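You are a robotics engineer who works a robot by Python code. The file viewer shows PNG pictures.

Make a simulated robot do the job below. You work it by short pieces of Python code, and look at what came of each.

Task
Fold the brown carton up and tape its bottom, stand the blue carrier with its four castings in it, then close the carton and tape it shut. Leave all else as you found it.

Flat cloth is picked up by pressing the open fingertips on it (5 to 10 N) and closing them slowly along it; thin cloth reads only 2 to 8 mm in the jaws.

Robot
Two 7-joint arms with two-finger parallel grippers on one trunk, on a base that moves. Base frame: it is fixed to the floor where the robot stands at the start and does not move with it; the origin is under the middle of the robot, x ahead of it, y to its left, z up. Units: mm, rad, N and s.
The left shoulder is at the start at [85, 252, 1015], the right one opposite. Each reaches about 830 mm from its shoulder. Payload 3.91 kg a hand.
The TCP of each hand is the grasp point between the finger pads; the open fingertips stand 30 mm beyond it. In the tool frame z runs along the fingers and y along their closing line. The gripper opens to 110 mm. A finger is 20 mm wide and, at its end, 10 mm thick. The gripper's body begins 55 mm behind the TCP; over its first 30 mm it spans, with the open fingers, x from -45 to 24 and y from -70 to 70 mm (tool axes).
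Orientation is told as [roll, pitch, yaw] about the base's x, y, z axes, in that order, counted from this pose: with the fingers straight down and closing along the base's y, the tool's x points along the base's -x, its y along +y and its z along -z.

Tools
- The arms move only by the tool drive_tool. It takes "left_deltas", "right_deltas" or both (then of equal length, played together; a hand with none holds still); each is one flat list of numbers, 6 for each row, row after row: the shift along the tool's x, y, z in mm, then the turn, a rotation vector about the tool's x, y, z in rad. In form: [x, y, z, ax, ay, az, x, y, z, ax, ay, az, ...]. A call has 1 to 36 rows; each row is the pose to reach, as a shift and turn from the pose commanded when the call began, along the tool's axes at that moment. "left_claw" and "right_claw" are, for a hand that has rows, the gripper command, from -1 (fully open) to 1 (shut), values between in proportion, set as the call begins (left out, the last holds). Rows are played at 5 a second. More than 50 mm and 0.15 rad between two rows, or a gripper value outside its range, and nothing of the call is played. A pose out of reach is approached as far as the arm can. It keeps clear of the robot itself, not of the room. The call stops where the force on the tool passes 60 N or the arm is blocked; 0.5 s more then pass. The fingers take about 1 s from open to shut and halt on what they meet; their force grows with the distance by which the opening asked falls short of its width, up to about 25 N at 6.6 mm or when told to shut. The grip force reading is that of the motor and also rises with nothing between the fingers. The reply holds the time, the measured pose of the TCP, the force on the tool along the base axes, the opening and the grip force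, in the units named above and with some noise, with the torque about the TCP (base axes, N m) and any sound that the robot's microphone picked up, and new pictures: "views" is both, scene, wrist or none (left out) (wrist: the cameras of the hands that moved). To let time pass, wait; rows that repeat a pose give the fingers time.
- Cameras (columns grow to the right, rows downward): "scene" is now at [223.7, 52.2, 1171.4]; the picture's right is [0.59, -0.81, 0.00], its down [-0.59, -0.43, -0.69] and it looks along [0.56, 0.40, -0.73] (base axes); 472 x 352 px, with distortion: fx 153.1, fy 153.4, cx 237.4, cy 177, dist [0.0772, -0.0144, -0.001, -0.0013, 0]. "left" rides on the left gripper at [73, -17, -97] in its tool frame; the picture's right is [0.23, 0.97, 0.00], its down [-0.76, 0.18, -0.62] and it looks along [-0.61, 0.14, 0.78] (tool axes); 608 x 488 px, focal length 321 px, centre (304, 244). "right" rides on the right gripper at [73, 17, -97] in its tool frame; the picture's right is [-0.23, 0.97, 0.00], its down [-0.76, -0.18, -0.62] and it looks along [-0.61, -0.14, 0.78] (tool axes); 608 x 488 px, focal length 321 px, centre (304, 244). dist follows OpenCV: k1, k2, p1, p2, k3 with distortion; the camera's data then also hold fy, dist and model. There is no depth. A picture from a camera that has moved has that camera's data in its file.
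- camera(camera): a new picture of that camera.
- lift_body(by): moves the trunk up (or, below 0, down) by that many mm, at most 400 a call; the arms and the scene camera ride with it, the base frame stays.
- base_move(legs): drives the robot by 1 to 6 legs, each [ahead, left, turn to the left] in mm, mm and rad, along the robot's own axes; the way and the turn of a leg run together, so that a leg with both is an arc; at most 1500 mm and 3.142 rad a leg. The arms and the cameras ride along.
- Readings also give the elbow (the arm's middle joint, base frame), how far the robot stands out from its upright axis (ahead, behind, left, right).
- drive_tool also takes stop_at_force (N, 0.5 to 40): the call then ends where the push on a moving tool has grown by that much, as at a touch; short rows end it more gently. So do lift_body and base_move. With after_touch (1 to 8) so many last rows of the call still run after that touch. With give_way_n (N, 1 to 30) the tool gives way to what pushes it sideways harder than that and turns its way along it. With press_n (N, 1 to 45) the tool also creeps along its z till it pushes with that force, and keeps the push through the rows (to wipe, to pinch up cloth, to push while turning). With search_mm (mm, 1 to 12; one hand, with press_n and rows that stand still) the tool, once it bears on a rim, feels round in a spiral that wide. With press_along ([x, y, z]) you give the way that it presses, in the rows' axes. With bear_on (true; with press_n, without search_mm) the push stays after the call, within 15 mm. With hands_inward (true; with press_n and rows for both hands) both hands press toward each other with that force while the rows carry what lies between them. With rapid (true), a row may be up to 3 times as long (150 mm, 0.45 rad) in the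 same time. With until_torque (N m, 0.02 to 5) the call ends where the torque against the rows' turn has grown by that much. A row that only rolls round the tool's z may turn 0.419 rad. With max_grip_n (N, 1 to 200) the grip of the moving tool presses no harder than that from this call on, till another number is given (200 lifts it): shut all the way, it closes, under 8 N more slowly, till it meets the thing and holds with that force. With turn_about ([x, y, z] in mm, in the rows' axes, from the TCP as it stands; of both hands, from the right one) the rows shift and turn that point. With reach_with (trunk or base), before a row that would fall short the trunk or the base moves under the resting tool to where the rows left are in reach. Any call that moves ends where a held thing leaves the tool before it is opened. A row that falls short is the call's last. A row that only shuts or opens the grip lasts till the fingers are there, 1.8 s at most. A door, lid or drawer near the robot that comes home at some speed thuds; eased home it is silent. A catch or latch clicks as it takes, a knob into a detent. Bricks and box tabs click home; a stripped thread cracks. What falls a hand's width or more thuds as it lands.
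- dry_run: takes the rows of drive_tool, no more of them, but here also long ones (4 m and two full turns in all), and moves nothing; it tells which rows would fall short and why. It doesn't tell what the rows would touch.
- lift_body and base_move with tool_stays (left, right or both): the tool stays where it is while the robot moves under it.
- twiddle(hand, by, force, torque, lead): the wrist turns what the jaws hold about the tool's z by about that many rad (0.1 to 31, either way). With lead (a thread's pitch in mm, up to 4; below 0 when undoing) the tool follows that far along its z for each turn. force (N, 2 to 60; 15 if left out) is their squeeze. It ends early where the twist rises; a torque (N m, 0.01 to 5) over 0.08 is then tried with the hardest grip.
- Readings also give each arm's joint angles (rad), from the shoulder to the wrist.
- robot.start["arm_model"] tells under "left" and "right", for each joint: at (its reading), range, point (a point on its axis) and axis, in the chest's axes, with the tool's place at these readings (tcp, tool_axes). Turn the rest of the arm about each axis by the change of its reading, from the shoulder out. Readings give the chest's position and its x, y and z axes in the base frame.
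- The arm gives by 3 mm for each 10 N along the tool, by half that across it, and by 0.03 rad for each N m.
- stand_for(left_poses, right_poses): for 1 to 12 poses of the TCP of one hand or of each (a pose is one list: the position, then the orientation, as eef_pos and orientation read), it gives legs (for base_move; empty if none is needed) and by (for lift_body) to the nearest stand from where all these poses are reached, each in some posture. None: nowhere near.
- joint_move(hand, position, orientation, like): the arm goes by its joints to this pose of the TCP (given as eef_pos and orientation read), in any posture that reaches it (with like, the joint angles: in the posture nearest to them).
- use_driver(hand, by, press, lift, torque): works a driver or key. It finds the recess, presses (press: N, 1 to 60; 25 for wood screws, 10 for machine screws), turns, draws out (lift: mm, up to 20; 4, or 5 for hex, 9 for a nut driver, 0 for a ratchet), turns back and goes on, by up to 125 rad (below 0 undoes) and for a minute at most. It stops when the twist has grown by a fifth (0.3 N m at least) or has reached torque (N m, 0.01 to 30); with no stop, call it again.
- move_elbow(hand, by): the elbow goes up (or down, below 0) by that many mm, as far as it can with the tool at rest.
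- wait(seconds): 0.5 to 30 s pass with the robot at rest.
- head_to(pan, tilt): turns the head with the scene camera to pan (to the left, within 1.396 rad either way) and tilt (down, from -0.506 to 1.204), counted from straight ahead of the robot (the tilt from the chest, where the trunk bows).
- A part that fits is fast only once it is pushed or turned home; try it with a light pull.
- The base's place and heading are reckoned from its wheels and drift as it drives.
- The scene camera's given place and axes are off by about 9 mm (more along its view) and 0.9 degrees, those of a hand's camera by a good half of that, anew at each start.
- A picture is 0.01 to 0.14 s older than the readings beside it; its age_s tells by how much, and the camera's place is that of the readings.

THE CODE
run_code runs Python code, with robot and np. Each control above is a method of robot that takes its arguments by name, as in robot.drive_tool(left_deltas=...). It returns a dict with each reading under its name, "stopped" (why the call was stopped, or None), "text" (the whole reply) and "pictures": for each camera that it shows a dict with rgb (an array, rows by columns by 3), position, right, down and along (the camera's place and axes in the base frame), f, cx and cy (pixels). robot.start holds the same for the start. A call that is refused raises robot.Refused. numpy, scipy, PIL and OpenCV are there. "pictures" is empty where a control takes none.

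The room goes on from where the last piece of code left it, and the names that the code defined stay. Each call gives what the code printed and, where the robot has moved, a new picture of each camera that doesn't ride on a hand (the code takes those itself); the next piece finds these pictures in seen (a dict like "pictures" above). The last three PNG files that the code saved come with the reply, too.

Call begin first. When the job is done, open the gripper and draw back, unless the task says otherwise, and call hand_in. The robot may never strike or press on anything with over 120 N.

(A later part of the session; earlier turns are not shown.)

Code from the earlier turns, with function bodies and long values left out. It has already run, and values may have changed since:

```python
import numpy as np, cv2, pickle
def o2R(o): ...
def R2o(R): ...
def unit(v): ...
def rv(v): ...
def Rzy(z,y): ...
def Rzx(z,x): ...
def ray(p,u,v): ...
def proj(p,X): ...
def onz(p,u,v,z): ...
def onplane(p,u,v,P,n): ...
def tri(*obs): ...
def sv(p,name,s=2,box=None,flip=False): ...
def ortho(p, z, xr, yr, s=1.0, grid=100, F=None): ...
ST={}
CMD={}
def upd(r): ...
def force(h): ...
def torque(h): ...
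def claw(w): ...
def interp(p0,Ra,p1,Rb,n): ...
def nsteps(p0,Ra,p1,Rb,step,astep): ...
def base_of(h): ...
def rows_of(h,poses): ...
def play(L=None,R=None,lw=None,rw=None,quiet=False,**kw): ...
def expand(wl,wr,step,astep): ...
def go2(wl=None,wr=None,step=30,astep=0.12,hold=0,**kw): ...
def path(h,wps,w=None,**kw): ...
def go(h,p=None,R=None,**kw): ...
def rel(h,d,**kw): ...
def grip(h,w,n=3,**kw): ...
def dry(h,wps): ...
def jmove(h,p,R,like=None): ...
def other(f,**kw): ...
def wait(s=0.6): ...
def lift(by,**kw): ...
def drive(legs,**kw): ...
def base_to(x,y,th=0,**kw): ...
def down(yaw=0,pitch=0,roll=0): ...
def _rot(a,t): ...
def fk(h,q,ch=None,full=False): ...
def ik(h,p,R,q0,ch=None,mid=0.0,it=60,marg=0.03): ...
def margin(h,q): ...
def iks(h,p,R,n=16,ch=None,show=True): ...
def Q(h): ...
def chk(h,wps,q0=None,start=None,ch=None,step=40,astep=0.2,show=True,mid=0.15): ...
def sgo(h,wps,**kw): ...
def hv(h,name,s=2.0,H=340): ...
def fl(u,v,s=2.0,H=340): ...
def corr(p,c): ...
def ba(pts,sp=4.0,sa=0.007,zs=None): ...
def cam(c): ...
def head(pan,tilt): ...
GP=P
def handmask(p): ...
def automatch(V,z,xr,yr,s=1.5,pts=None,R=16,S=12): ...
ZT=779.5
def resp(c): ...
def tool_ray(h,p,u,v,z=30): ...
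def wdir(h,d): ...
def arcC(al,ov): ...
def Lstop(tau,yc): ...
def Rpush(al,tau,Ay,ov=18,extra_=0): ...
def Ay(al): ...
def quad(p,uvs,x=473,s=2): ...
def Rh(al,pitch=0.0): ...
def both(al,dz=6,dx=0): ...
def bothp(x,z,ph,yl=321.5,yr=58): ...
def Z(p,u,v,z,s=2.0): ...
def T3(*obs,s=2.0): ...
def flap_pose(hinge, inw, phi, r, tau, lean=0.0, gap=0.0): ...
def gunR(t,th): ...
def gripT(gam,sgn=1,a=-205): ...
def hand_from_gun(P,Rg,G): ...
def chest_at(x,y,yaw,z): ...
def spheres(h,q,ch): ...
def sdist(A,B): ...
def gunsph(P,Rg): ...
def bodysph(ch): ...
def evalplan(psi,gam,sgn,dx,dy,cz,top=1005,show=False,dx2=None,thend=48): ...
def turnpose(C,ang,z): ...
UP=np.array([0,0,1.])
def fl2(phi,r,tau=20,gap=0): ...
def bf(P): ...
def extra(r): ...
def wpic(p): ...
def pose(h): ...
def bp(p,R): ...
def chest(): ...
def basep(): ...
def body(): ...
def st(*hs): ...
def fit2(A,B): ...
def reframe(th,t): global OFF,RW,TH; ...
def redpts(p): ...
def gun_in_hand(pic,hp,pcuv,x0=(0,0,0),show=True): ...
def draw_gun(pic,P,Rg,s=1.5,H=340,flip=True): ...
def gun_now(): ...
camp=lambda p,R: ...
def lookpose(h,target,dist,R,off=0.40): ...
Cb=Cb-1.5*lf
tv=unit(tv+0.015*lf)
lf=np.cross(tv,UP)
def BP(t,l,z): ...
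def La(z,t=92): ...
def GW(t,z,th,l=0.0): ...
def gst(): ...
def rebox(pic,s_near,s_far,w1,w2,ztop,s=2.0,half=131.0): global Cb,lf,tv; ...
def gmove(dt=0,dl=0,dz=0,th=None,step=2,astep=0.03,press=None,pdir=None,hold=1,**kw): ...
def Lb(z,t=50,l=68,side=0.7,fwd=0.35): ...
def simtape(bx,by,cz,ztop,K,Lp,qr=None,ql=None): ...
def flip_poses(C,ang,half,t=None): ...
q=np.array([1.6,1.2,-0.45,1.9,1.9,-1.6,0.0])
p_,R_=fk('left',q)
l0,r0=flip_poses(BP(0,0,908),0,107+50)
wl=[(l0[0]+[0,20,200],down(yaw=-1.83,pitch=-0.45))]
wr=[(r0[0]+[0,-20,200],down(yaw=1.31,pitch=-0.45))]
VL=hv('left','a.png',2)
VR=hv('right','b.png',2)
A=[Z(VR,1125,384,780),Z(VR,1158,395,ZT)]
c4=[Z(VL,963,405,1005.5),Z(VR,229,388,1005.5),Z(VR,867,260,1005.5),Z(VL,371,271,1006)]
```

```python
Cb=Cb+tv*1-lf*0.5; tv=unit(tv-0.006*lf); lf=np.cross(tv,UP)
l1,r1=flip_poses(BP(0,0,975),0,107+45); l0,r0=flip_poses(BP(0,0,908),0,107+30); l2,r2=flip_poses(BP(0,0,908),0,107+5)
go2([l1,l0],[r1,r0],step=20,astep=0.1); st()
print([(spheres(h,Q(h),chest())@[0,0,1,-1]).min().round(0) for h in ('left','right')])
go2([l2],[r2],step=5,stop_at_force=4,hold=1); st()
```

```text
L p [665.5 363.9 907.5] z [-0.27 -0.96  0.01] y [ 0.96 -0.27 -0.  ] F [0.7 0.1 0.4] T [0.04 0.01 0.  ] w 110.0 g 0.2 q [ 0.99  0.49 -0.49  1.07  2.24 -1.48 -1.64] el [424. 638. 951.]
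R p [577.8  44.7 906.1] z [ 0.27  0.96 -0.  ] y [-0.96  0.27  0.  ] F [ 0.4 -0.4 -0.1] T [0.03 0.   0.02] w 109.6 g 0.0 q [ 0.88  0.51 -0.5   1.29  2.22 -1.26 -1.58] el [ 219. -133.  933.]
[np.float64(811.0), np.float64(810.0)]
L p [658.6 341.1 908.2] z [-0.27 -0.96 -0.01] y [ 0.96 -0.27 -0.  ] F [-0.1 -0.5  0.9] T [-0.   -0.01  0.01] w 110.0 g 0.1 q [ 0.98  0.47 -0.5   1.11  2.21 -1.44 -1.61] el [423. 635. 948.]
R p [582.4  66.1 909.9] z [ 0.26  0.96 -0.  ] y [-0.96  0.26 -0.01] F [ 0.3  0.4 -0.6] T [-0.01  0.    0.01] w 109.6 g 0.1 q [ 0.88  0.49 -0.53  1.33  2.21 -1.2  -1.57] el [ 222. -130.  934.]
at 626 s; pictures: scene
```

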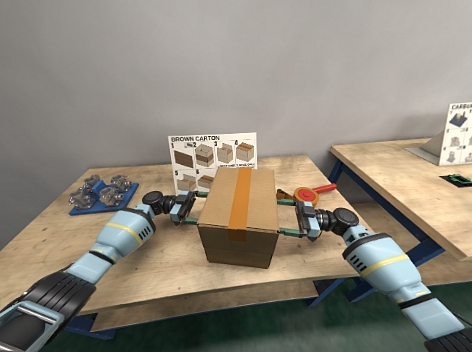

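```python
SQ=dict(press_n=12,hands_inward=True)
r=go2([(None,None)]*10,[(None,None)]*10,quiet=True,**SQ); print(r['stopped'],extra(r)); st()
def carry(d=(0,0,0),ang=0,n=8,axis=None,**kw):
    pl,Rl=pose('left'); pr,Rr=pose('right'); CMD.clear(); c=(pl+pr)/2; ax=lf if axis is None else axis; L=[];R=[]
    for i in range(1,n+1):
        Rt=rv(ax*np.radians(ang)*i/n); dd=np.array(d,float)*i/n
        L.append((c+dd+Rt@(pl-c),Rt@Rl)); R.append((c+dd+Rt@(pr-c),Rt@Rr))
    r=play(L+[L[-1]],R+[R[-1]],quiet=True,**dict(SQ,**kw)); print(r['stopped'],extra(r)); st(); return r
carry((0,0,12),n=6)
carry((0,0,75),n=8)
sv(cam('scene'),'a.png',3,box=(120,100,360,300))
```

```text
None 
L p [658.4 337.  908.2] z [-0.27 -0.96 -0.  ] y [ 0.96 -0.27 -0.  ] F [ 2.6 11.6 -0.4] T [-0.06  0.01  0.02] w 109.9 g 0.1 q [ 0.98  0.46 -0.5   1.12  2.2  -1.42 -1.6 ] el [424. 628. 942.]
R p [583.1  69.4 909.2] z [ 0.27  0.96 -0.  ] y [-0.96  0.27 -0.01] F [ -3.  -10.2   1. ] T [ 0.04 -0.04  0.04] w 109.6 g 0.0 q [ 0.89  0.48 -0.53  1.32  2.2  -1.2  -1.56] el [ 228. -126.  928.]
None 
L p [658.7 337.7 919.3] z [-0.27 -0.96 -0.01] y [ 0.96 -0.27 -0.  ] F [ 2.3 10.5 -1. ] T [-0.07 -0.04 -0.06] w 109.9 g 0.0 q [ 0.98  0.47 -0.49  1.16  2.2  -1.41 -1.57] el [422. 632. 944.]
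R p [583.3  70.2 920.1] z [ 0.27  0.96 -0.  ] y [-0.96  0.27 -0.01] F [ -3.4 -11.    0.2] T [ 0.01 -0.04  0.06] w 109.6 g 0.1 q [ 0.89  0.5  -0.53  1.36  2.2  -1.18 -1.53] el [ 223. -131.  933.]
None 
L p [658.5 335.9 995. ] z [-0.27 -0.96 -0.01] y [ 0.96 -0.27 -0.  ] F [ 3.5 10.9 -0.3] T [-0.02  0.    0.07] w 109.9 g 0.0 q [ 1.02  0.52 -0.45  1.35  2.21 -1.36 -1.37] el [431. 647. 959.]
R p [583.8  69.9 994.4] z [ 0.27  0.96 -0.  ] y [-0.96  0.27 -0.01] F [ -3.6 -11.4  -0.4] T [-0.01 -0.01  0.07] w 109.6 g 0.0 q [ 0.95  0.55 -0.5   1.52  2.18 -1.13 -1.33] el [ 229. -149.  947.]
at 632 s; pictures: scene, a.png
```

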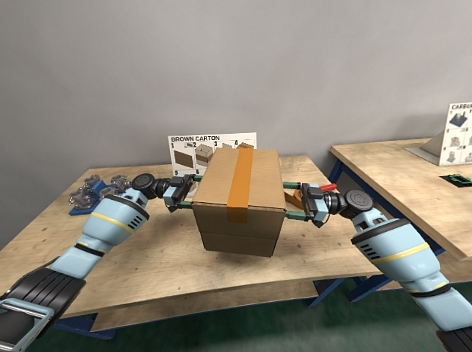

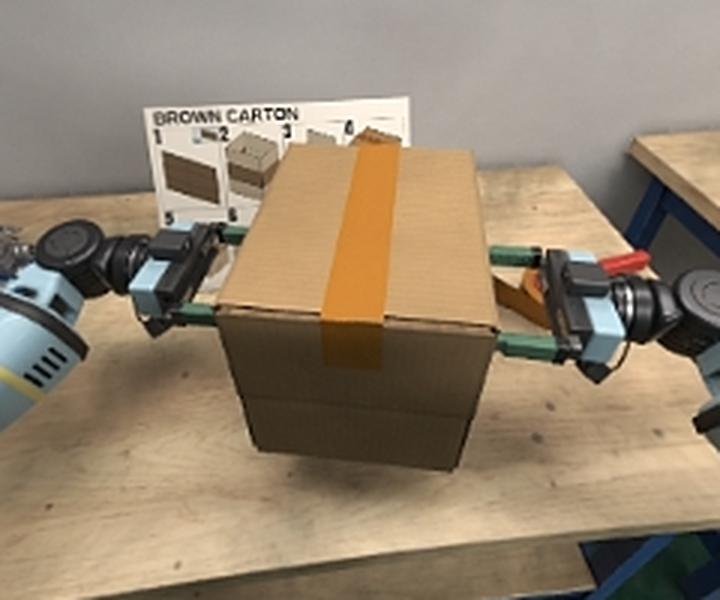

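```python
for k in range(3):
    r=carry(ang=60,n=14)
    if k==1: sv(cam('scene'),'b.png',3,box=(120,100,360,300))
    if r['stopped'] or min(np.linalg.norm(force(h)) for h in ('left','right'))<5: break
sv(cam('scene'),'a.png',3,box=(120,100,360,300))
```

```text
None 
L p [658.8 335.7 995. ] z [-0.27 -0.96 -0.  ] y [ 0.48 -0.13 -0.87] F [ 3.5 12.4 -0.2] T [-0.09  0.08 -0.06] w 110.0 g 0.1 q [ 1.07  0.59 -0.58  1.34  2.33 -1.3  -0.38] el [438. 664. 978.]
R p [583.5  70.3 995. ] z [0.27 0.96 0.01] y [-0.49  0.13  0.86] F [ -3.6 -11.2  -2.2] T [-0.   -0.02  0.01] w 109.6 g 0.1 q [ 1.    0.63 -0.64  1.53  2.32 -1.04 -0.36] el [ 231. -169.  966.]
None 
L p [658.6 336.  994.8] z [-0.27 -0.96 -0.  ] y [-0.48  0.14 -0.86] F [ 2.9 13.1 -1.4] T [-0.04  0.01 -0.03] w 110.0 g 0.1 q [ 1.13  0.66 -0.74  1.34  2.46 -1.24  0.59] el [445. 676. 995.]
R p [584.   69.9 995.1] z [0.28 0.96 0.  ] y [ 0.48 -0.14  0.87] F [ -4.1 -11.8  -1.2] T [ 0.1   0.02 -0.05] w 109.6 g 0.1 q [ 1.09  0.71 -0.81  1.53  2.47 -0.96  0.61] el [ 232. -189.  991.]
None 
L p [658.8 336.1 994.6] z [-0.28 -0.96 -0.  ] y [-0.96  0.28  0.  ] F [ 3.6 10.9 -0.6] T [-0.03 -0.01  0.11] w 110.0 g 0.0 q [ 1.22  0.72 -0.91  1.33  2.6  -1.19  1.56] el [ 457.  687. 1019.]
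R p [584.9  69.6 994.3] z [ 0.28  0.96 -0.01] y [ 0.96 -0.28  0.  ] F [ -2.  -10.4  -0.8] T [ 0.06 -0.01 -0.12] w 109.6 g 0.0 q [ 1.2   0.77 -1.    1.53  2.64 -0.9   1.54] el [ 239. -203. 1018.]
at 642 s; pictures: scene, b.png, a.png
```

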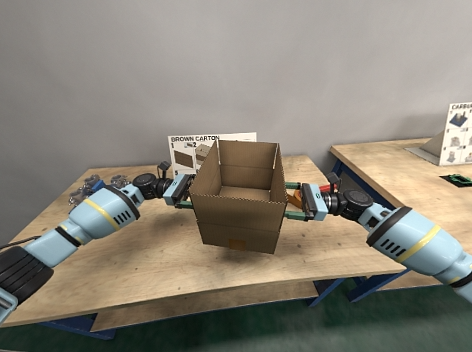

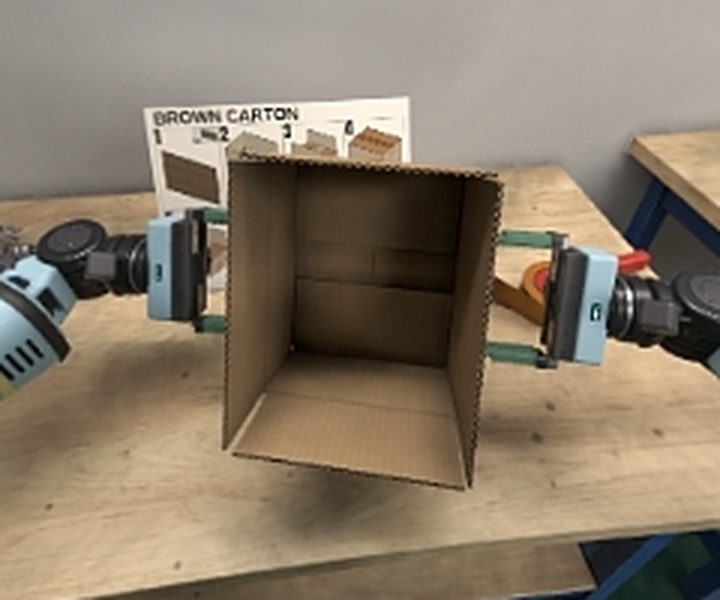

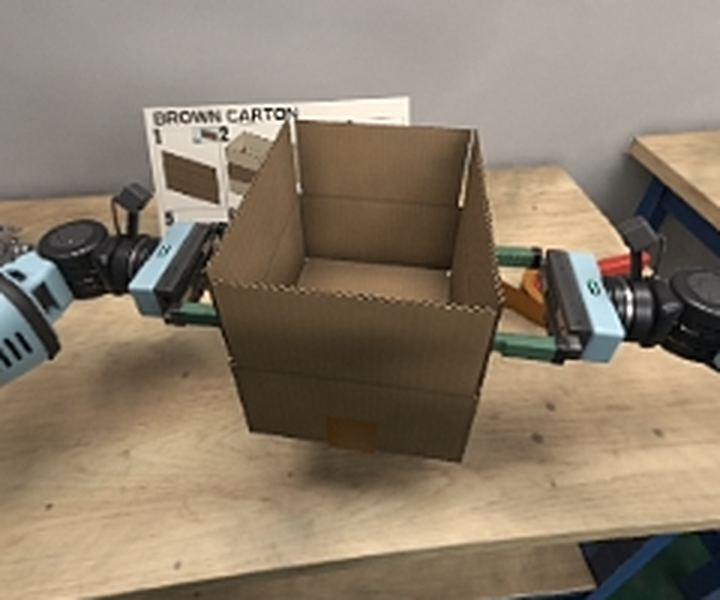

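```python
carry((0,0,-100),n=12)
print([(spheres(h,Q(h),chest())@[0,0,1,-1]).min().round(0) for h in ('left','right')])
carry((0,0,-18),n=12,stop_at_force=3)
```

```text
None 
L p [658.6 337.2 895.3] z [-0.27 -0.96 -0.  ] y [-0.96  0.27  0.  ] F [ 2.3 12.2 -1.8] T [-0.03  0.02  0.1 ] w 110.0 g 0.1 q [ 1.12  0.58 -0.9   1.06  2.55 -1.31  1.35] el [445. 652. 977.]
R p [584.   69.5 894.9] z [ 0.28  0.96 -0.01] y [ 0.96 -0.28  0.  ] F [ -4.2 -10.4  -0.9] T [ 0.06  0.01 -0.08] w 109.6 g 0.0 q [ 1.07  0.64 -0.97  1.29  2.61 -1.03  1.34] el [ 239. -171.  974.]
[np.float64(837.0), np.float64(838.0)]
stopped in row 12 (left hand): the force on the tool changed by as much as was asked; the commanded pose now lies on the row's line, as far along as the tool got 
L p [658.9 337.7 880. ] z [-0.28 -0.96 -0.  ] y [-0.96  0.28 -0.  ] F [ 0.3  1.  -1.2] T [-0.04 -0.02  0.02] w 110.0 g 0.0 q [ 1.12  0.56 -0.9   1.01  2.54 -1.34  1.31] el [446. 644. 976.]
R p [584.1  70.5 880.5] z [ 0.28  0.96 -0.01] y [ 0.96 -0.28  0.01] F [-0.4 -0.8 -0.2] T [ 0.01 -0.03 -0.06] w 109.6 g 0.0 q [ 1.05  0.62 -0.96  1.25  2.6  -1.05  1.31] el [ 238. -163.  970.]
at 648 s; pictures: scene
```

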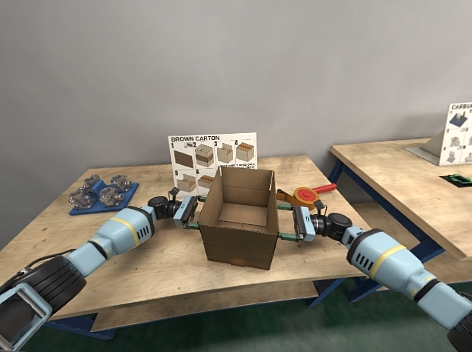

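```python
CMD.clear()
pl,Rl=pose('left'); pr,Rr=pose('right')
wl=[(pl+lf*45,None),(pl+lf*70+UP*170,None),([560,560,1180],down(yaw=-0.2,pitch=-0.5))]; wr=[(pr-lf*45,None),(pr-lf*70+UP*170,None),([500,-20,1200],down(yaw=0.0,pitch=-0.6))]
assert max(chk('left',wl),chk('right',wr))<3
go2(wl,wr,step=20); st()
base_to(100,660,0); base_to(180,660,0); body()
sv(head(0.3,0.8),'a.png',2)
```

```text
chk l [671. 381. 880.] err 0.0 m 0.39 [ 1.07  0.55 -0.71  0.92  2.41 -1.49  1.35] el [439. 647. 968.]
  chk l [ 678.  405. 1050.] err 0.0 m 0.48 [ 1.1   0.65 -0.41  1.32  2.32 -1.47  1.83] el [442. 683. 994.]
  chk l [ 560.  560. 1180.] err 0.0 m 0.21 [ 2.06  1.36 -1.05  2.31  1.59 -1.73  0.94] el [ 366.  832. 1206.]
  chk r [572.  27. 880.] err 0.0 m 0.35 [ 0.95  0.62 -0.73  1.22  2.45 -1.2   1.39] el [ 219. -161.  954.]
  chk r [ 565.    3. 1050.] err 0.0 m 0.47 [ 0.98  0.69 -0.4   1.57  2.27 -1.21  1.9 ] el [ 213. -187.  978.]
  chk r [ 500.  -20. 1200.] err 0.0 m 0.35 [ 2.16  0.99 -1.2   2.16  1.48 -1.61  0.95] el [ 230. -252. 1234.]
L p [ 560.9  557.1 1180.2] z [ 0.47 -0.09 -0.88] y [0.2  0.98 0.  ] F [ 0.1  0.3 -0.1] T [ 0.04  0.02 -0.01] w 110.0 g 0.0 q [ 1.82  1.31 -0.76  2.3   1.57 -1.82  0.95] el [ 383.  827. 1184.]
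R p [ 500.6  -20.3 1198.5] z [ 0.56  0.   -0.83] y [0. 1. 0.] F [-0.2 -0.2  0.7] T [0.   0.02 0.02] w 109.6 g 0.1 q [ 1.97  0.92 -0.95  2.16  1.42 -1.76  0.93] el [ 255. -244. 1197.]
base [178.49  659.143  -0.009] chest [ 208.  656. 1186.] travel [-438.0, 76.0] t 661.5
at 663 s; pictures: scene, a.png
```

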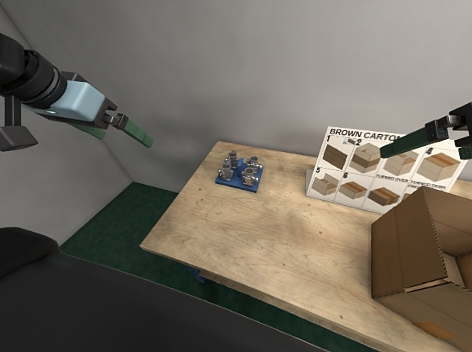

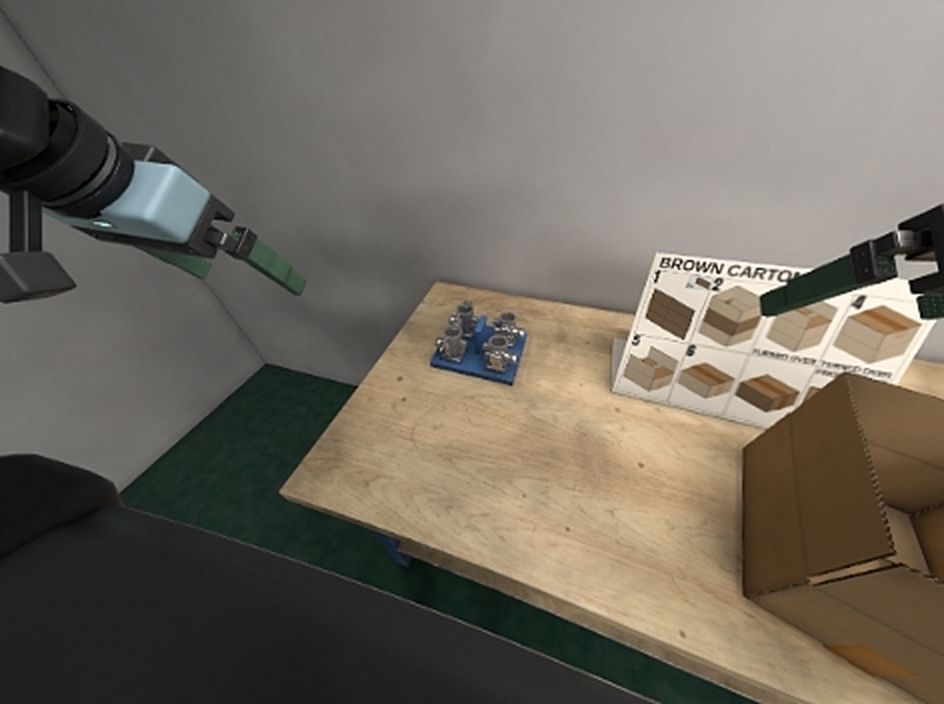

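```python
rel('right',[0,0,60]); lift(-90)
sgo('left',[([820,850,1010],down(yaw=-0.2,pitch=-0.05))]); wait(0.5); U1=hv('left','a.png',2)
sgo('left',[([850,860,990],Rzx([0.25,0,-1],[0,1,0]))]); wait(0.5); U2=hv('left','b.png',2)
sgo('left',[([740,850,900],down(yaw=-0.2,pitch=-0.6))]); wait(0.5); U3=hv('left','c.png',2); st('left')
```

```text
L p [740.2 848.8 902.2] z [ 0.55 -0.11 -0.83] y [0.2  0.98 0.  ] F [ 0.   1.  -0.3] T [-0.01  0.   -0.02] w 110.0 g 0.1 q [ 1.78  0.85 -1.25  2.04  0.92 -1.38  0.96] el [ 485. 1138. 1015.]
at 675 s; pictures: scene, a.png, b.png, c.png
```

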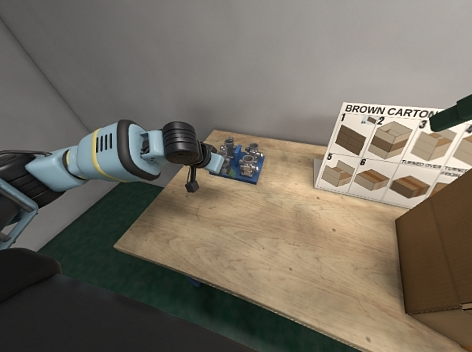

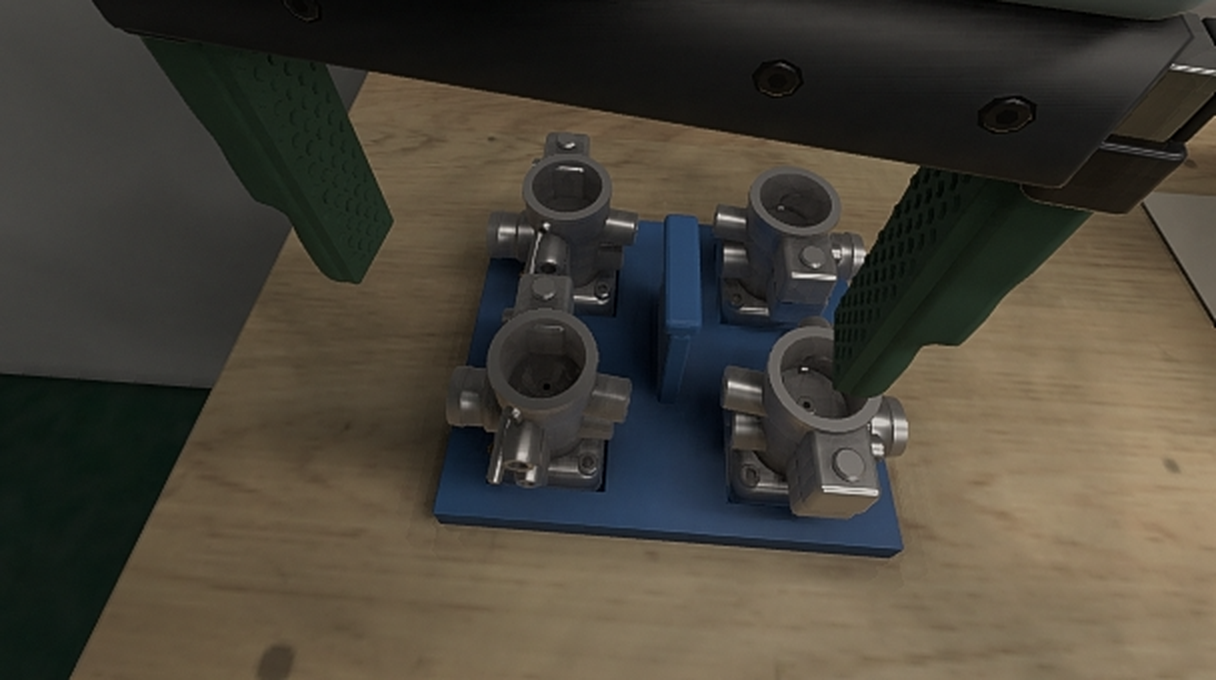

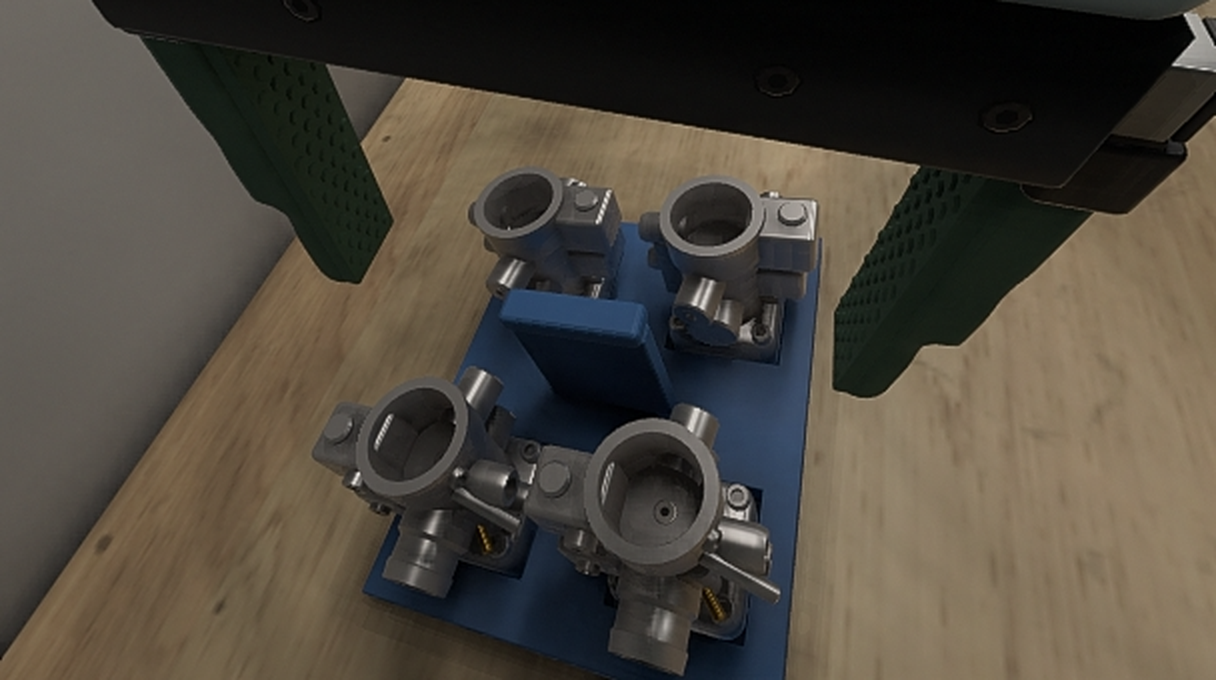

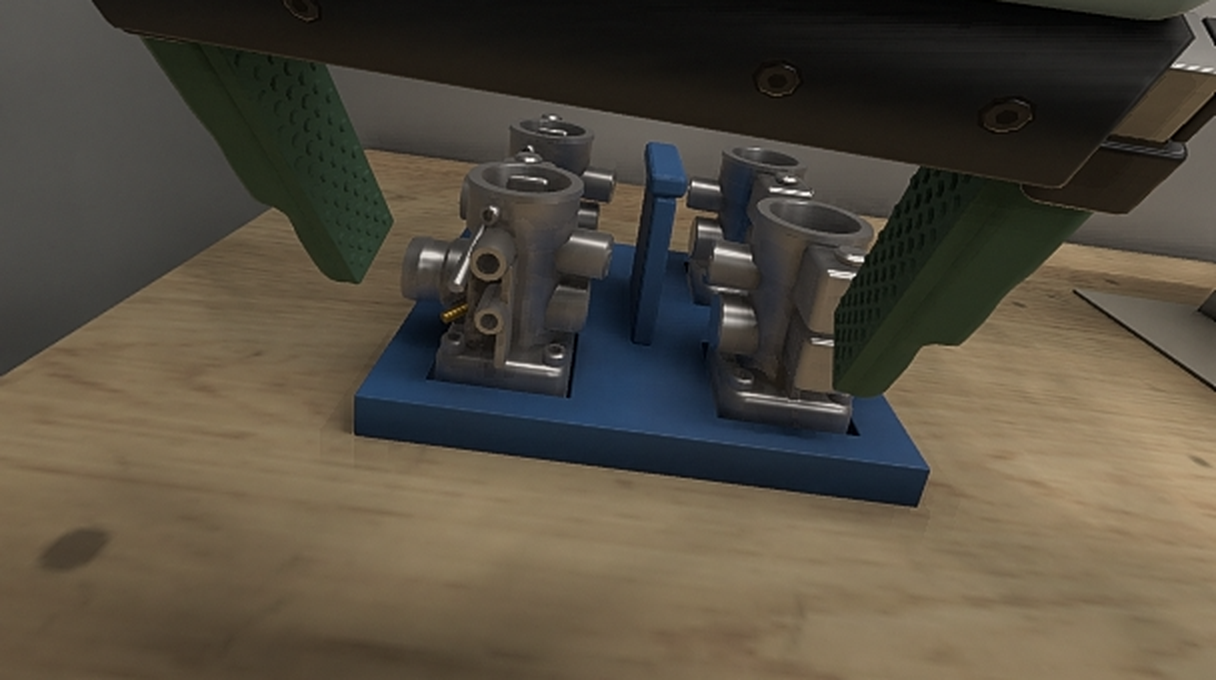

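```python
b_nl=T3((U1,668,318),(U2,636,334),(U3,651,177)); b_nr=T3((U1,699,320),(U2,644,309),(U3,684,181))
b_fl=T3((U1,668,216),(U2,503,316),(U3,649,144)); b_fr=T3((U1,697,217),(U2,513,292),(U3,676,147))
print(b_nl,b_nr,b_fl,b_fr)
p_nl=T3((U1,434,512),(U3,356,395)); p_nr=T3((U1,902,548),(U3,929,469),(U2,822,240)); print(p_nl,p_nr,Z(U2,362,592,p_nl[0][2]))
print('cast tops',T3((U1,542,354),(U2,652,492),(U3,526,179)),T3((U1,567,183),(U2,412,436),(U3,552,129)),T3((U1,795,200),(U2,519,203),(U3,763,157)))
print('screw top',T3((U1,543,288),(U2,556,477),(U3,529,157)), 'pipe',T3((U1,626,398),(U3,609,257)),T3((U1,729,388),(U3,716,266)))
print('side spigots',T3((U1,450,395),(U3,405,268)),Z(U1,907,428,835))
```

```text
(array([873. , 822.6, 876.6]), [1.0, 1.5, 2.4]) (array([872.6, 809.9, 876.1]), [1.3, 0.6, 1.2]) (array([928.3, 820. , 876.9]), [0.8, 1.1, 1.5]) (array([928.4, 807. , 876.4]), [1.4, 0.4, 1.0])
(array([816.6, 922.9, 799.5]), [0.8, 0.8]) (array([808.6, 715.7, 797.3]), [1.6, 1.0, 0.6]) [992.8 915.5 799.5]
cast tops (array([857.4, 873.5, 873.6]), [0.9, 0.2, 0.7]) (array([949.9, 869.3, 873.2]), [1.0, 0.2, 1.1]) (array([943.4, 758. , 873.4]), [1.8, 0.6, 1.7])
screw top (array([889.3, 875.2, 873.7]), [0.8, 1.1, 1.1]) pipe (array([851.1, 838.5, 847.9]), [0.5, 0.5]) (array([857.5, 794.2, 846.4]), [0.9, 0.9])
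side spigots (array([857.8, 918. , 830.4]), [1.0, 1.0]) [846.3 715.2 835. ]
at 675 s; pictures: none, as the robot has not moved
```

```python
sgo('left',[([700,860,1020],down(yaw=0.2,pitch=-0.2))])
base_to(175,690,-0.35); body(); st()
Rk=down(yaw=-0.045)
sgo('left',[([900.6,815,950],Rk)],w=40); wait(0.5); st('left'); U4=hv('left','a.png',2)
```

```text
base [174.408 687.8    -0.339] chest [ 225.  668. 1098.] travel [-352.0, 162.0] t 678.2
L p [ 738.2  706.3 1019.7] z [ 0.2  -0.02 -0.98] y [0.13 0.99 0.  ] F [-0.4 -0.6 -0.2] T [ 0.01 -0.   -0.01] w 110.0 g 0.0 q [ 2.1   0.72 -1.21  1.84  1.47 -1.87  1.28] el [ 645.  997. 1101.]
R p [ 535.   317.5 1170.6] z [ 0.56 -0.06 -0.83] y [0.11 0.99 0.01] F [-0.4  0.6 -0.4] T [-0.   -0.01  0.02] w 109.6 g 0.1 q [ 2.13  0.79 -0.73  2.09  1.48 -2.    0.94] el [ 317.  133. 1116.]
L p [898.  816.5 952.8] z [-0. -0. -1.] y [ 0.05  1.   -0.  ] F [0.6 0.5 0.2] T [-0.   -0.06 -0.01] w 40.1 g 0.1 q [ 2.06  0.7  -1.3   1.07  1.42 -1.76  0.65] el [ 648.  988. 1088.]
at 680 s; pictures: scene, a.png
```

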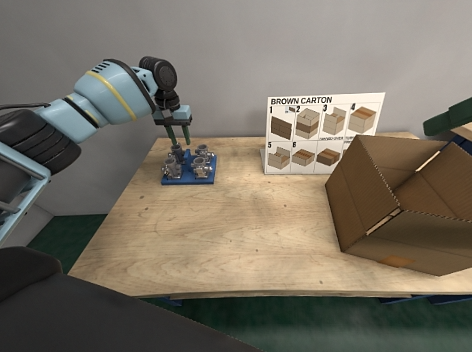

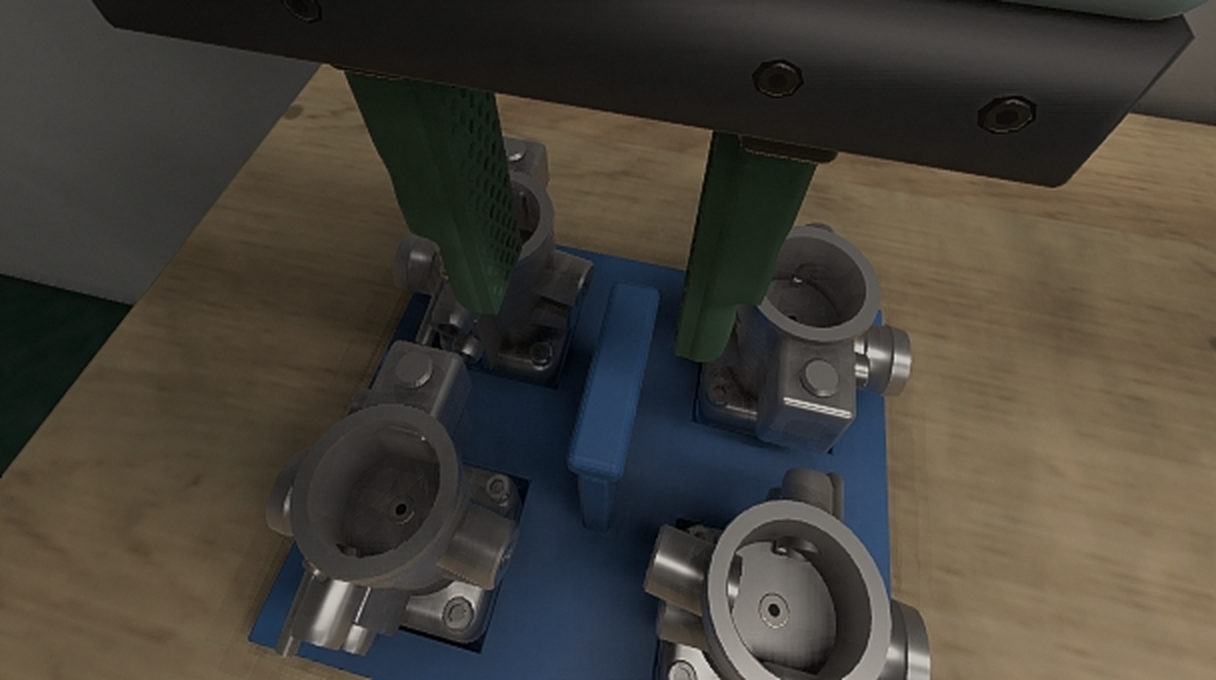

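```python
n_=Z(U4,596,466,876.5); f_=Z(U4,636,285,876.5); print(n_,f_)
cf_=(n_+f_)/2; ang=np.arctan2(*(f_-n_)[1::-1]); print(cf_,ang)
Rk=down(yaw=ang*0.5-0.022)
go('left',[cf_[0],cf_[1],915],Rk,step=10,hold=1)
r=go('left',[cf_[0],cf_[1],868],Rk,step=4,stop_at_force=4,hold=2); st('left')
if not r['stopped']:
    grip('left',0,n=6); wait(1.0); st('left'); U5=hv('left','a.png',1.5); Lg=pose('left')
    for i in range(6):
        rel('left',[0,0,2.5],hold=2,quiet=True); print(pose('left')[0].round(1),force('left').round(1),torque('left').round(2),ST['left_width'])
    U6=hv('left','b.png',1.5)
```

```text
[871.9 812.9 876.5] [929.  810.8 876.5]
[900.45 811.85 876.5 ] -0.03676101495992024
L p [899.3 813.7 866.4] z [ 0.  0. -1.] y [0.04 1.   0.  ] F [-0.5 -0.2  0.4] T [ 0.04 -0.02 -0.05] w 40.1 g 0.2 q [ 1.94  0.69 -1.36  1.06  1.4  -1.6   0.66] el [ 648.  986. 1047.]
L p [899.3 813.3 866.5] z [ 0. -0. -1.] y [0.04 1.   0.  ] F [ 0.8 -0.9  0.5] T [-0.01 -0.01 -0.05] w 15.5 g 24.9 q [ 1.94  0.69 -1.36  1.06  1.4  -1.6   0.66] el [ 648.  986. 1047.]
[900.4 813.5 865.2] [-0.4  0.6 -6.6] [-0.09 -0.07  0.  ] 15.5
[899.3 812.4 867.5] [ -0.9   0.3 -10.3] [-0.03 -0.03  0.01] 15.5
[901.7 812.9 870. ] [  0.1   0.5 -10.6] [-0.    0.03  0.01] 15.5
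[901.  812.4 876.3] [  0.2   0.3 -10.6] [-0.02 -0.01 -0.01] 15.5
[901.  812.4 878.7] [  0.3   0.4 -11.3] [0.01 0.02 0.01] 15.5
[901.4 812.5 880. ] [  0.2   0.1 -11.8] [-0.01 -0.02 -0.01] 15.5
at 692 s; pictures: scene, a.png, b.png
```

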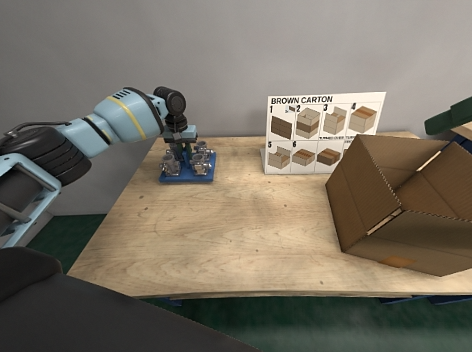

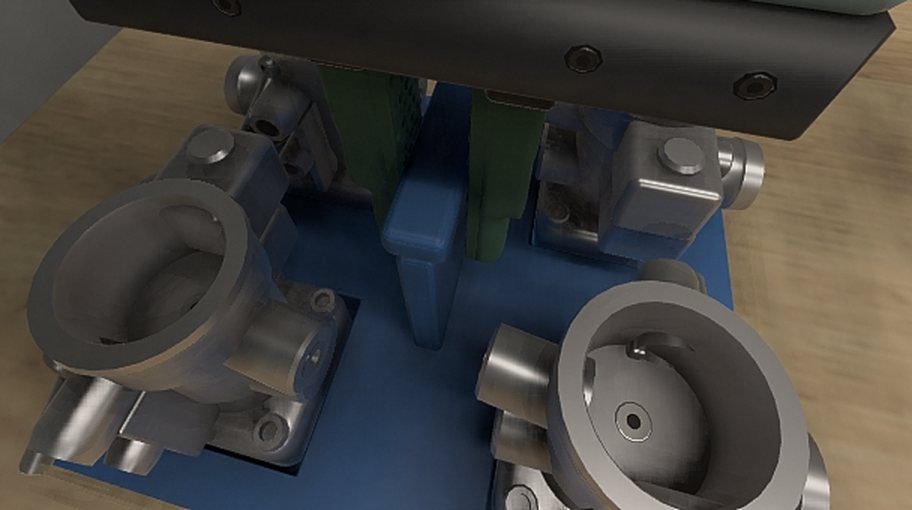

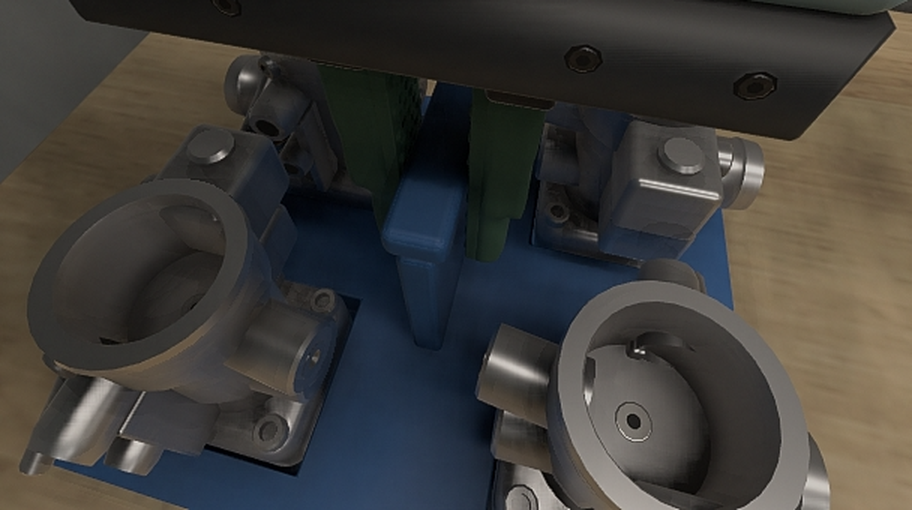

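```python
rel('left',[0,0,50],step=6)
sgo('left',[([760,790,1000],None)],step=12); st('left')
lift(135); body(); st()
U7=hv('left','a.png',1.2)
base_to(110,400,0); base_to(120,130,0); body(); st()
U8=hv('left','b.png',1.2)
```

```text
L p [ 759.4  789.6 1000.9] z [ 0.  0. -1.] y [0.03 1.   0.  ] F [ -0.2   0.1 -10.3] T [-0.01  0.    0.  ] w 15.5 g 25.1 q [ 2.13  0.9  -1.32  1.74  1.64 -1.84  1.15] el [ 623. 1053. 1108.]
base [174.506 687.779  -0.339] chest [ 180.  685. 1240.] travel [-487.0, 27.0] t 700.0
L p [ 762.6  788.7 1132.4] z [ 0.    0.01 -1.  ] y [0.04 1.   0.01] F [  0.   -0.4 -10.7] T [-0.03  0.03 -0.01] w 15.5 g 24.9 q [ 1.61  0.72 -0.99  1.52  1.38 -2.01  1.01] el [ 596. 1016. 1202.]
R p [ 536.1  317.2 1302.8] z [ 0.56 -0.06 -0.83] y [0.11 0.99 0.01] F [-0.5 -0.1  0.2] T [-0.01  0.   -0.03] w 109.6 g 0.1 q [ 1.76  0.73 -0.72  1.97  1.33 -1.97  0.81] el [ 294.  155. 1244.]
base [118.223 131.334   0.003] chest [ 130.  132. 1240.] travel [-488.0, 27.0] t 707.8
L p [ 642.2  426.  1134.7] z [ 0.    0.01 -1.  ] y [-0.3   0.95  0.01] F [  0.1  -0.4 -10.6] T [-0.02 -0.01  0.  ] w 15.5 g 24.7 q [ 1.61  0.72 -0.99  1.52  1.38 -2.01  1.02] el [ 409.  586. 1199.]
R p [ 586.1  -92.1 1304.9] z [ 0.55  0.13 -0.83] y [-0.23  0.97  0.  ] F [ 0.7 -0.6 -1.2] T [-0.01  0.01  0.01] w 109.6 g 0.0 q [ 1.76  0.73 -0.72  1.97  1.33 -1.98  0.81] el [ 414. -325. 1242.]
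at 708 s; pictures: scene, a.png, b.png
```

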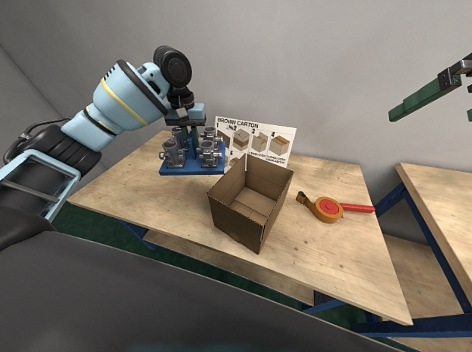

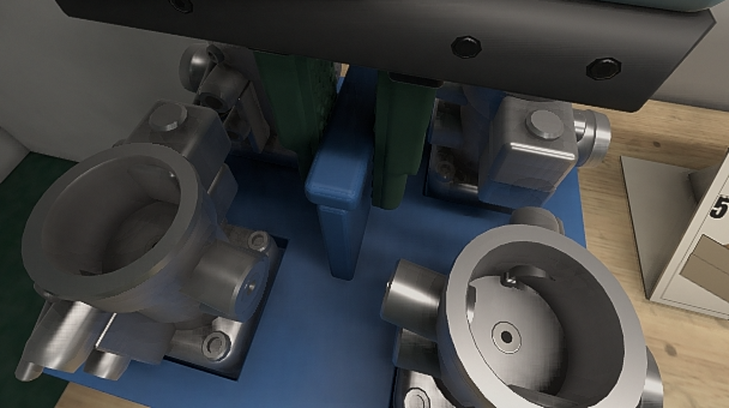

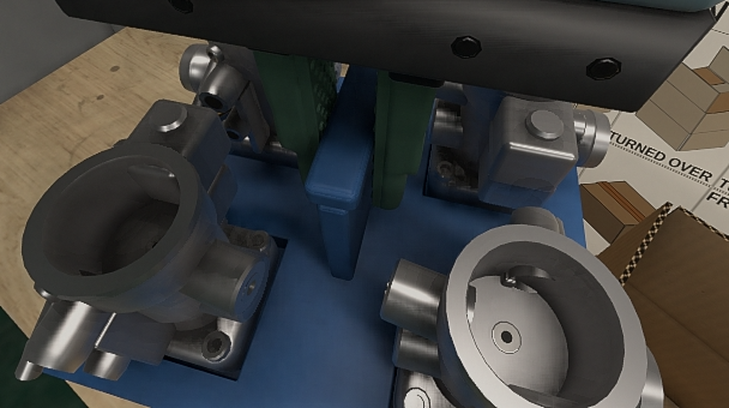

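```python
head(0.15,0.8)
sgo('right',[(BP(0,-50,1170),Rzx([0,0,-1]+lf*0.0,-lf))],step=25); wait(0.5); VR=hv('right','a.png',2); st('right')
sgo('right',[(BP(0,-130,1120),Rzx(-UP+lf*0.3,-lf))],step=25); wait(0.5); VR2=hv('right','b.png',2)
```

```text
R p [ 609.2  153.2 1169.4] z [-0.  0. -1.] y [-0.96  0.27  0.  ] F [-0.7  0.1 -0.3] T [ 0.01 -0.01  0.  ] w 109.6 g 0.0 q [ 1.94  0.08 -1.37  1.28  1.64 -1.81 -0.07] el [ 478. -117. 1283.]
at 714 s; pictures: scene, a.png, b.png
```

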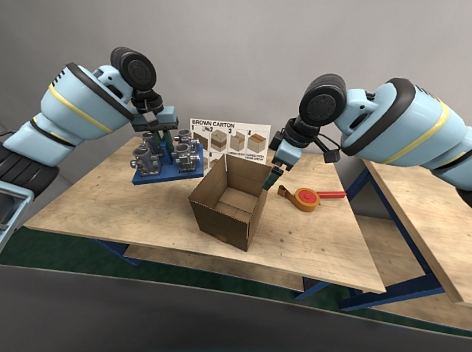

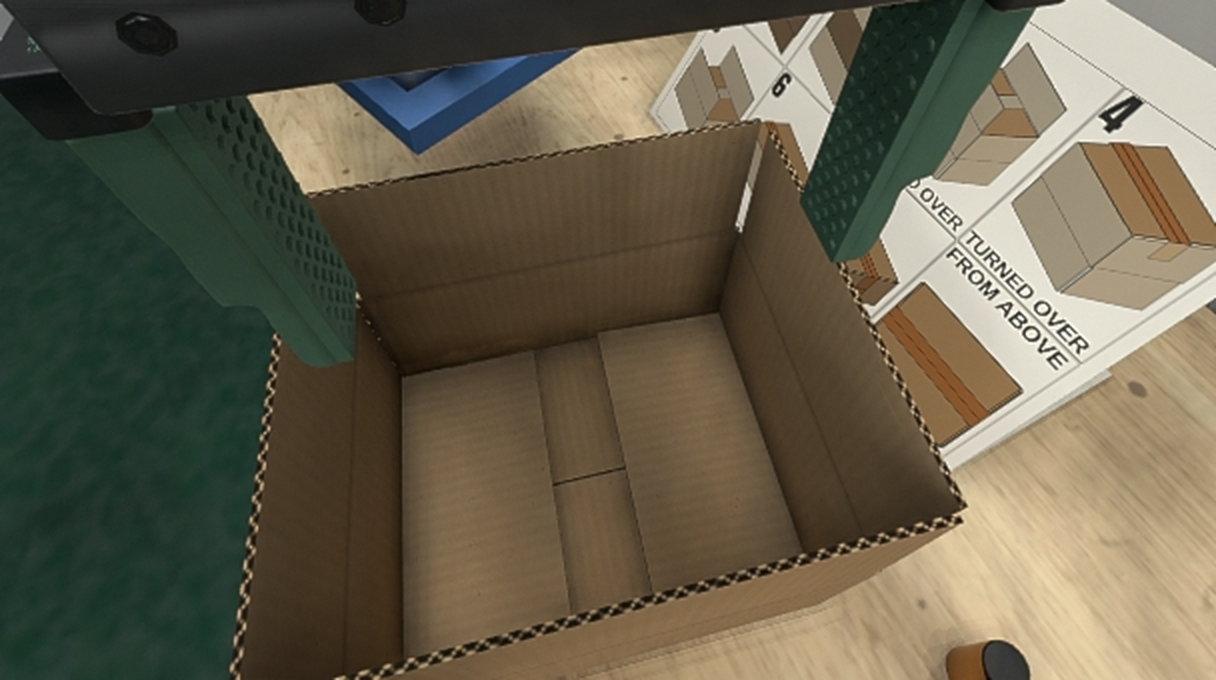

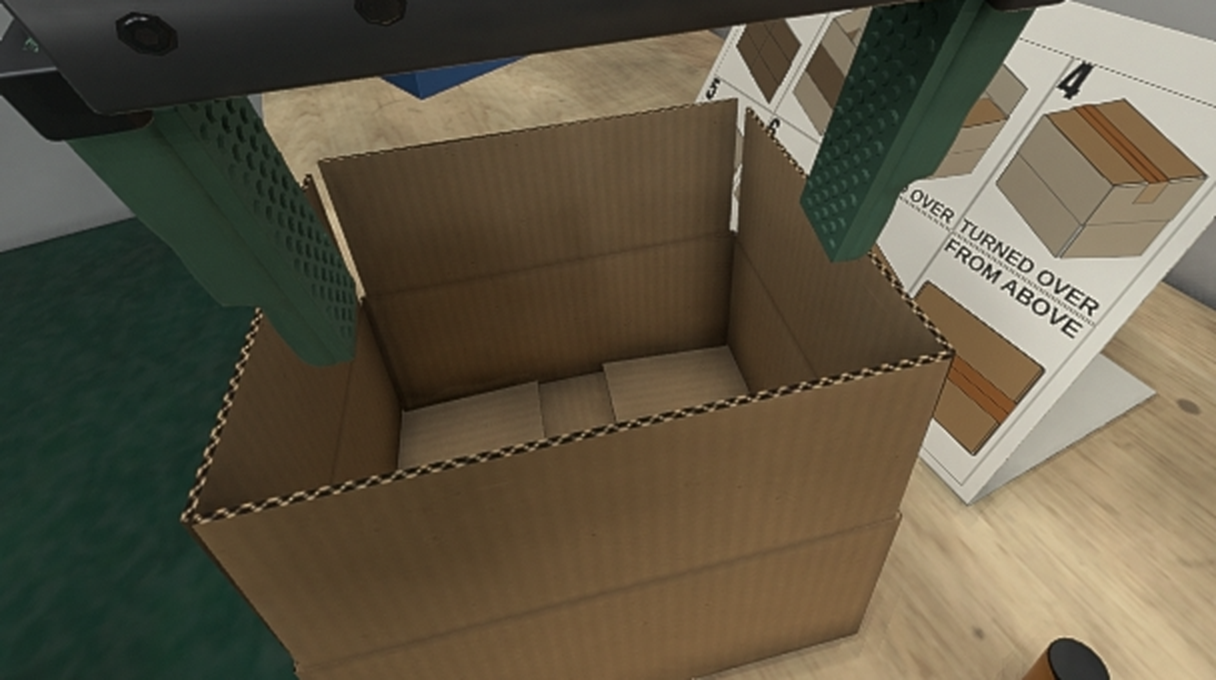

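```python
t1=T3((VR,761,121),(VR2,737,100)); t2=T3((VR,961,517),(VR2,947,355)); print(t1,t2)
zt=1008.5
c4=[Z(VR2,737,100,zt),Z(VR2,319,161,zt),Z(VR2,190,520,zt),Z(VR2,947,355,zt)]
print([bf(c) for c in c4],[bf(Z(VR,*uv,786)) for uv in [(402,377),(720,313),(554,484),(625,467)]])
cc=np.mean(c4,0); tnew=unit((c4[1]-c4[0])+(c4[2]-c4[3])); Cb=np.array([cc[0],cc[1],905.]); print(np.cross(tv,tnew)[2]); tv=tnew; lf=np.cross(tv,UP); print(Cb,tv)
print('card marks',Z(VR2,1156,393,780),Z(VR2,1189,407,ZT))
Rin=Rzx(-UP,lf)
sgo('right',[(BP(0,-260,1130),Rzx(-UP+lf*0.45,-lf))],step=25)
Rm=Rzx(-UP,unit([-1,0.6,0]))
chk('left',[(BP(0,110,1135),Rm),(BP(0,0,1125),Rin),(BP(0,0,875),Rin)])
```

```text
(array([ 774.2,  270.9, 1006.8]), [1.1, 1.1]) (array([ 713. ,   69. , 1009.6]), [1.0, 1.0])
[array([-126.5,  101.9, 1008.5]), array([ 121.5,  104.5, 1008.5]), array([ 128.2, -103.9, 1008.5]), array([-124.6, -104.7, 1008.5])] [array([125.7, 100.6, 786. ]), array([-135. ,   98.4,  786. ]), array([ 23.1,  -3.2, 786. ]), array([-28.5,  -3.1, 786. ])]
-0.006736518515227885
[621.525 203.775 905.   ] [-0.961  0.277  0.   ]
card marks [1020.8   74.2  780. ] [1028.3   56.2  779.5]
  off right 4.0 0.005
  chk l [ 652.  309. 1135.] err 0.0 m 0.12 [ 1.98  0.54 -1.57  1.45  1.71 -1.68  0.37] el [ 441.  531. 1287.]
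  chk l [ 622.  204. 1125.] err 0.0 m 0.35 [ 2.04  0.34 -1.66  1.47  1.79 -1.58 -0.73] el [ 461.  467. 1306.]
  chk l [622. 204. 875.] err 0.0 m 0.49 [ 1.59  0.29 -1.77  1.35  1.42 -1.28 -0.75] el [ 464.  452. 1158.]
at 716 s; pictures: scene
```

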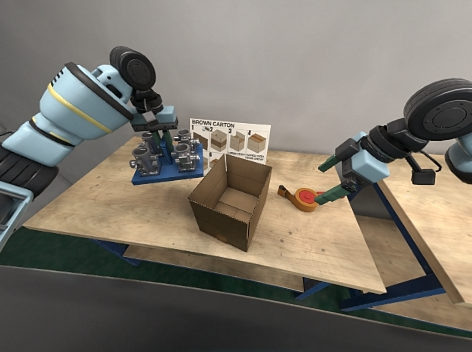

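```python
sgo('left',[(BP(0,110,1135),Rm),(BP(0,0,1125),Rin)],step=12,astep=0.07)
go('left',BP(0,0,1103),Rin,step=5,hold=2); st('left'); print(bf(pose('left')[0]))
VR=hv('right','a.png',2); U8=hv('left','b.png',1.5)
```

```text
L p [ 621.4  204.  1104.9] z [-0. -0. -1.] y [ 0.96 -0.28 -0.  ] F [ -0.6  -0.3 -11.7] T [ 0.04  0.   -0.02] w 15.5 g 25.1 q [ 1.8   0.33 -1.38  1.48  1.55 -1.75 -0.71] el [ 469.  468. 1240.]
[   0.2    0.2 1104.9]
at 724 s; pictures: scene, a.png, b.png
```

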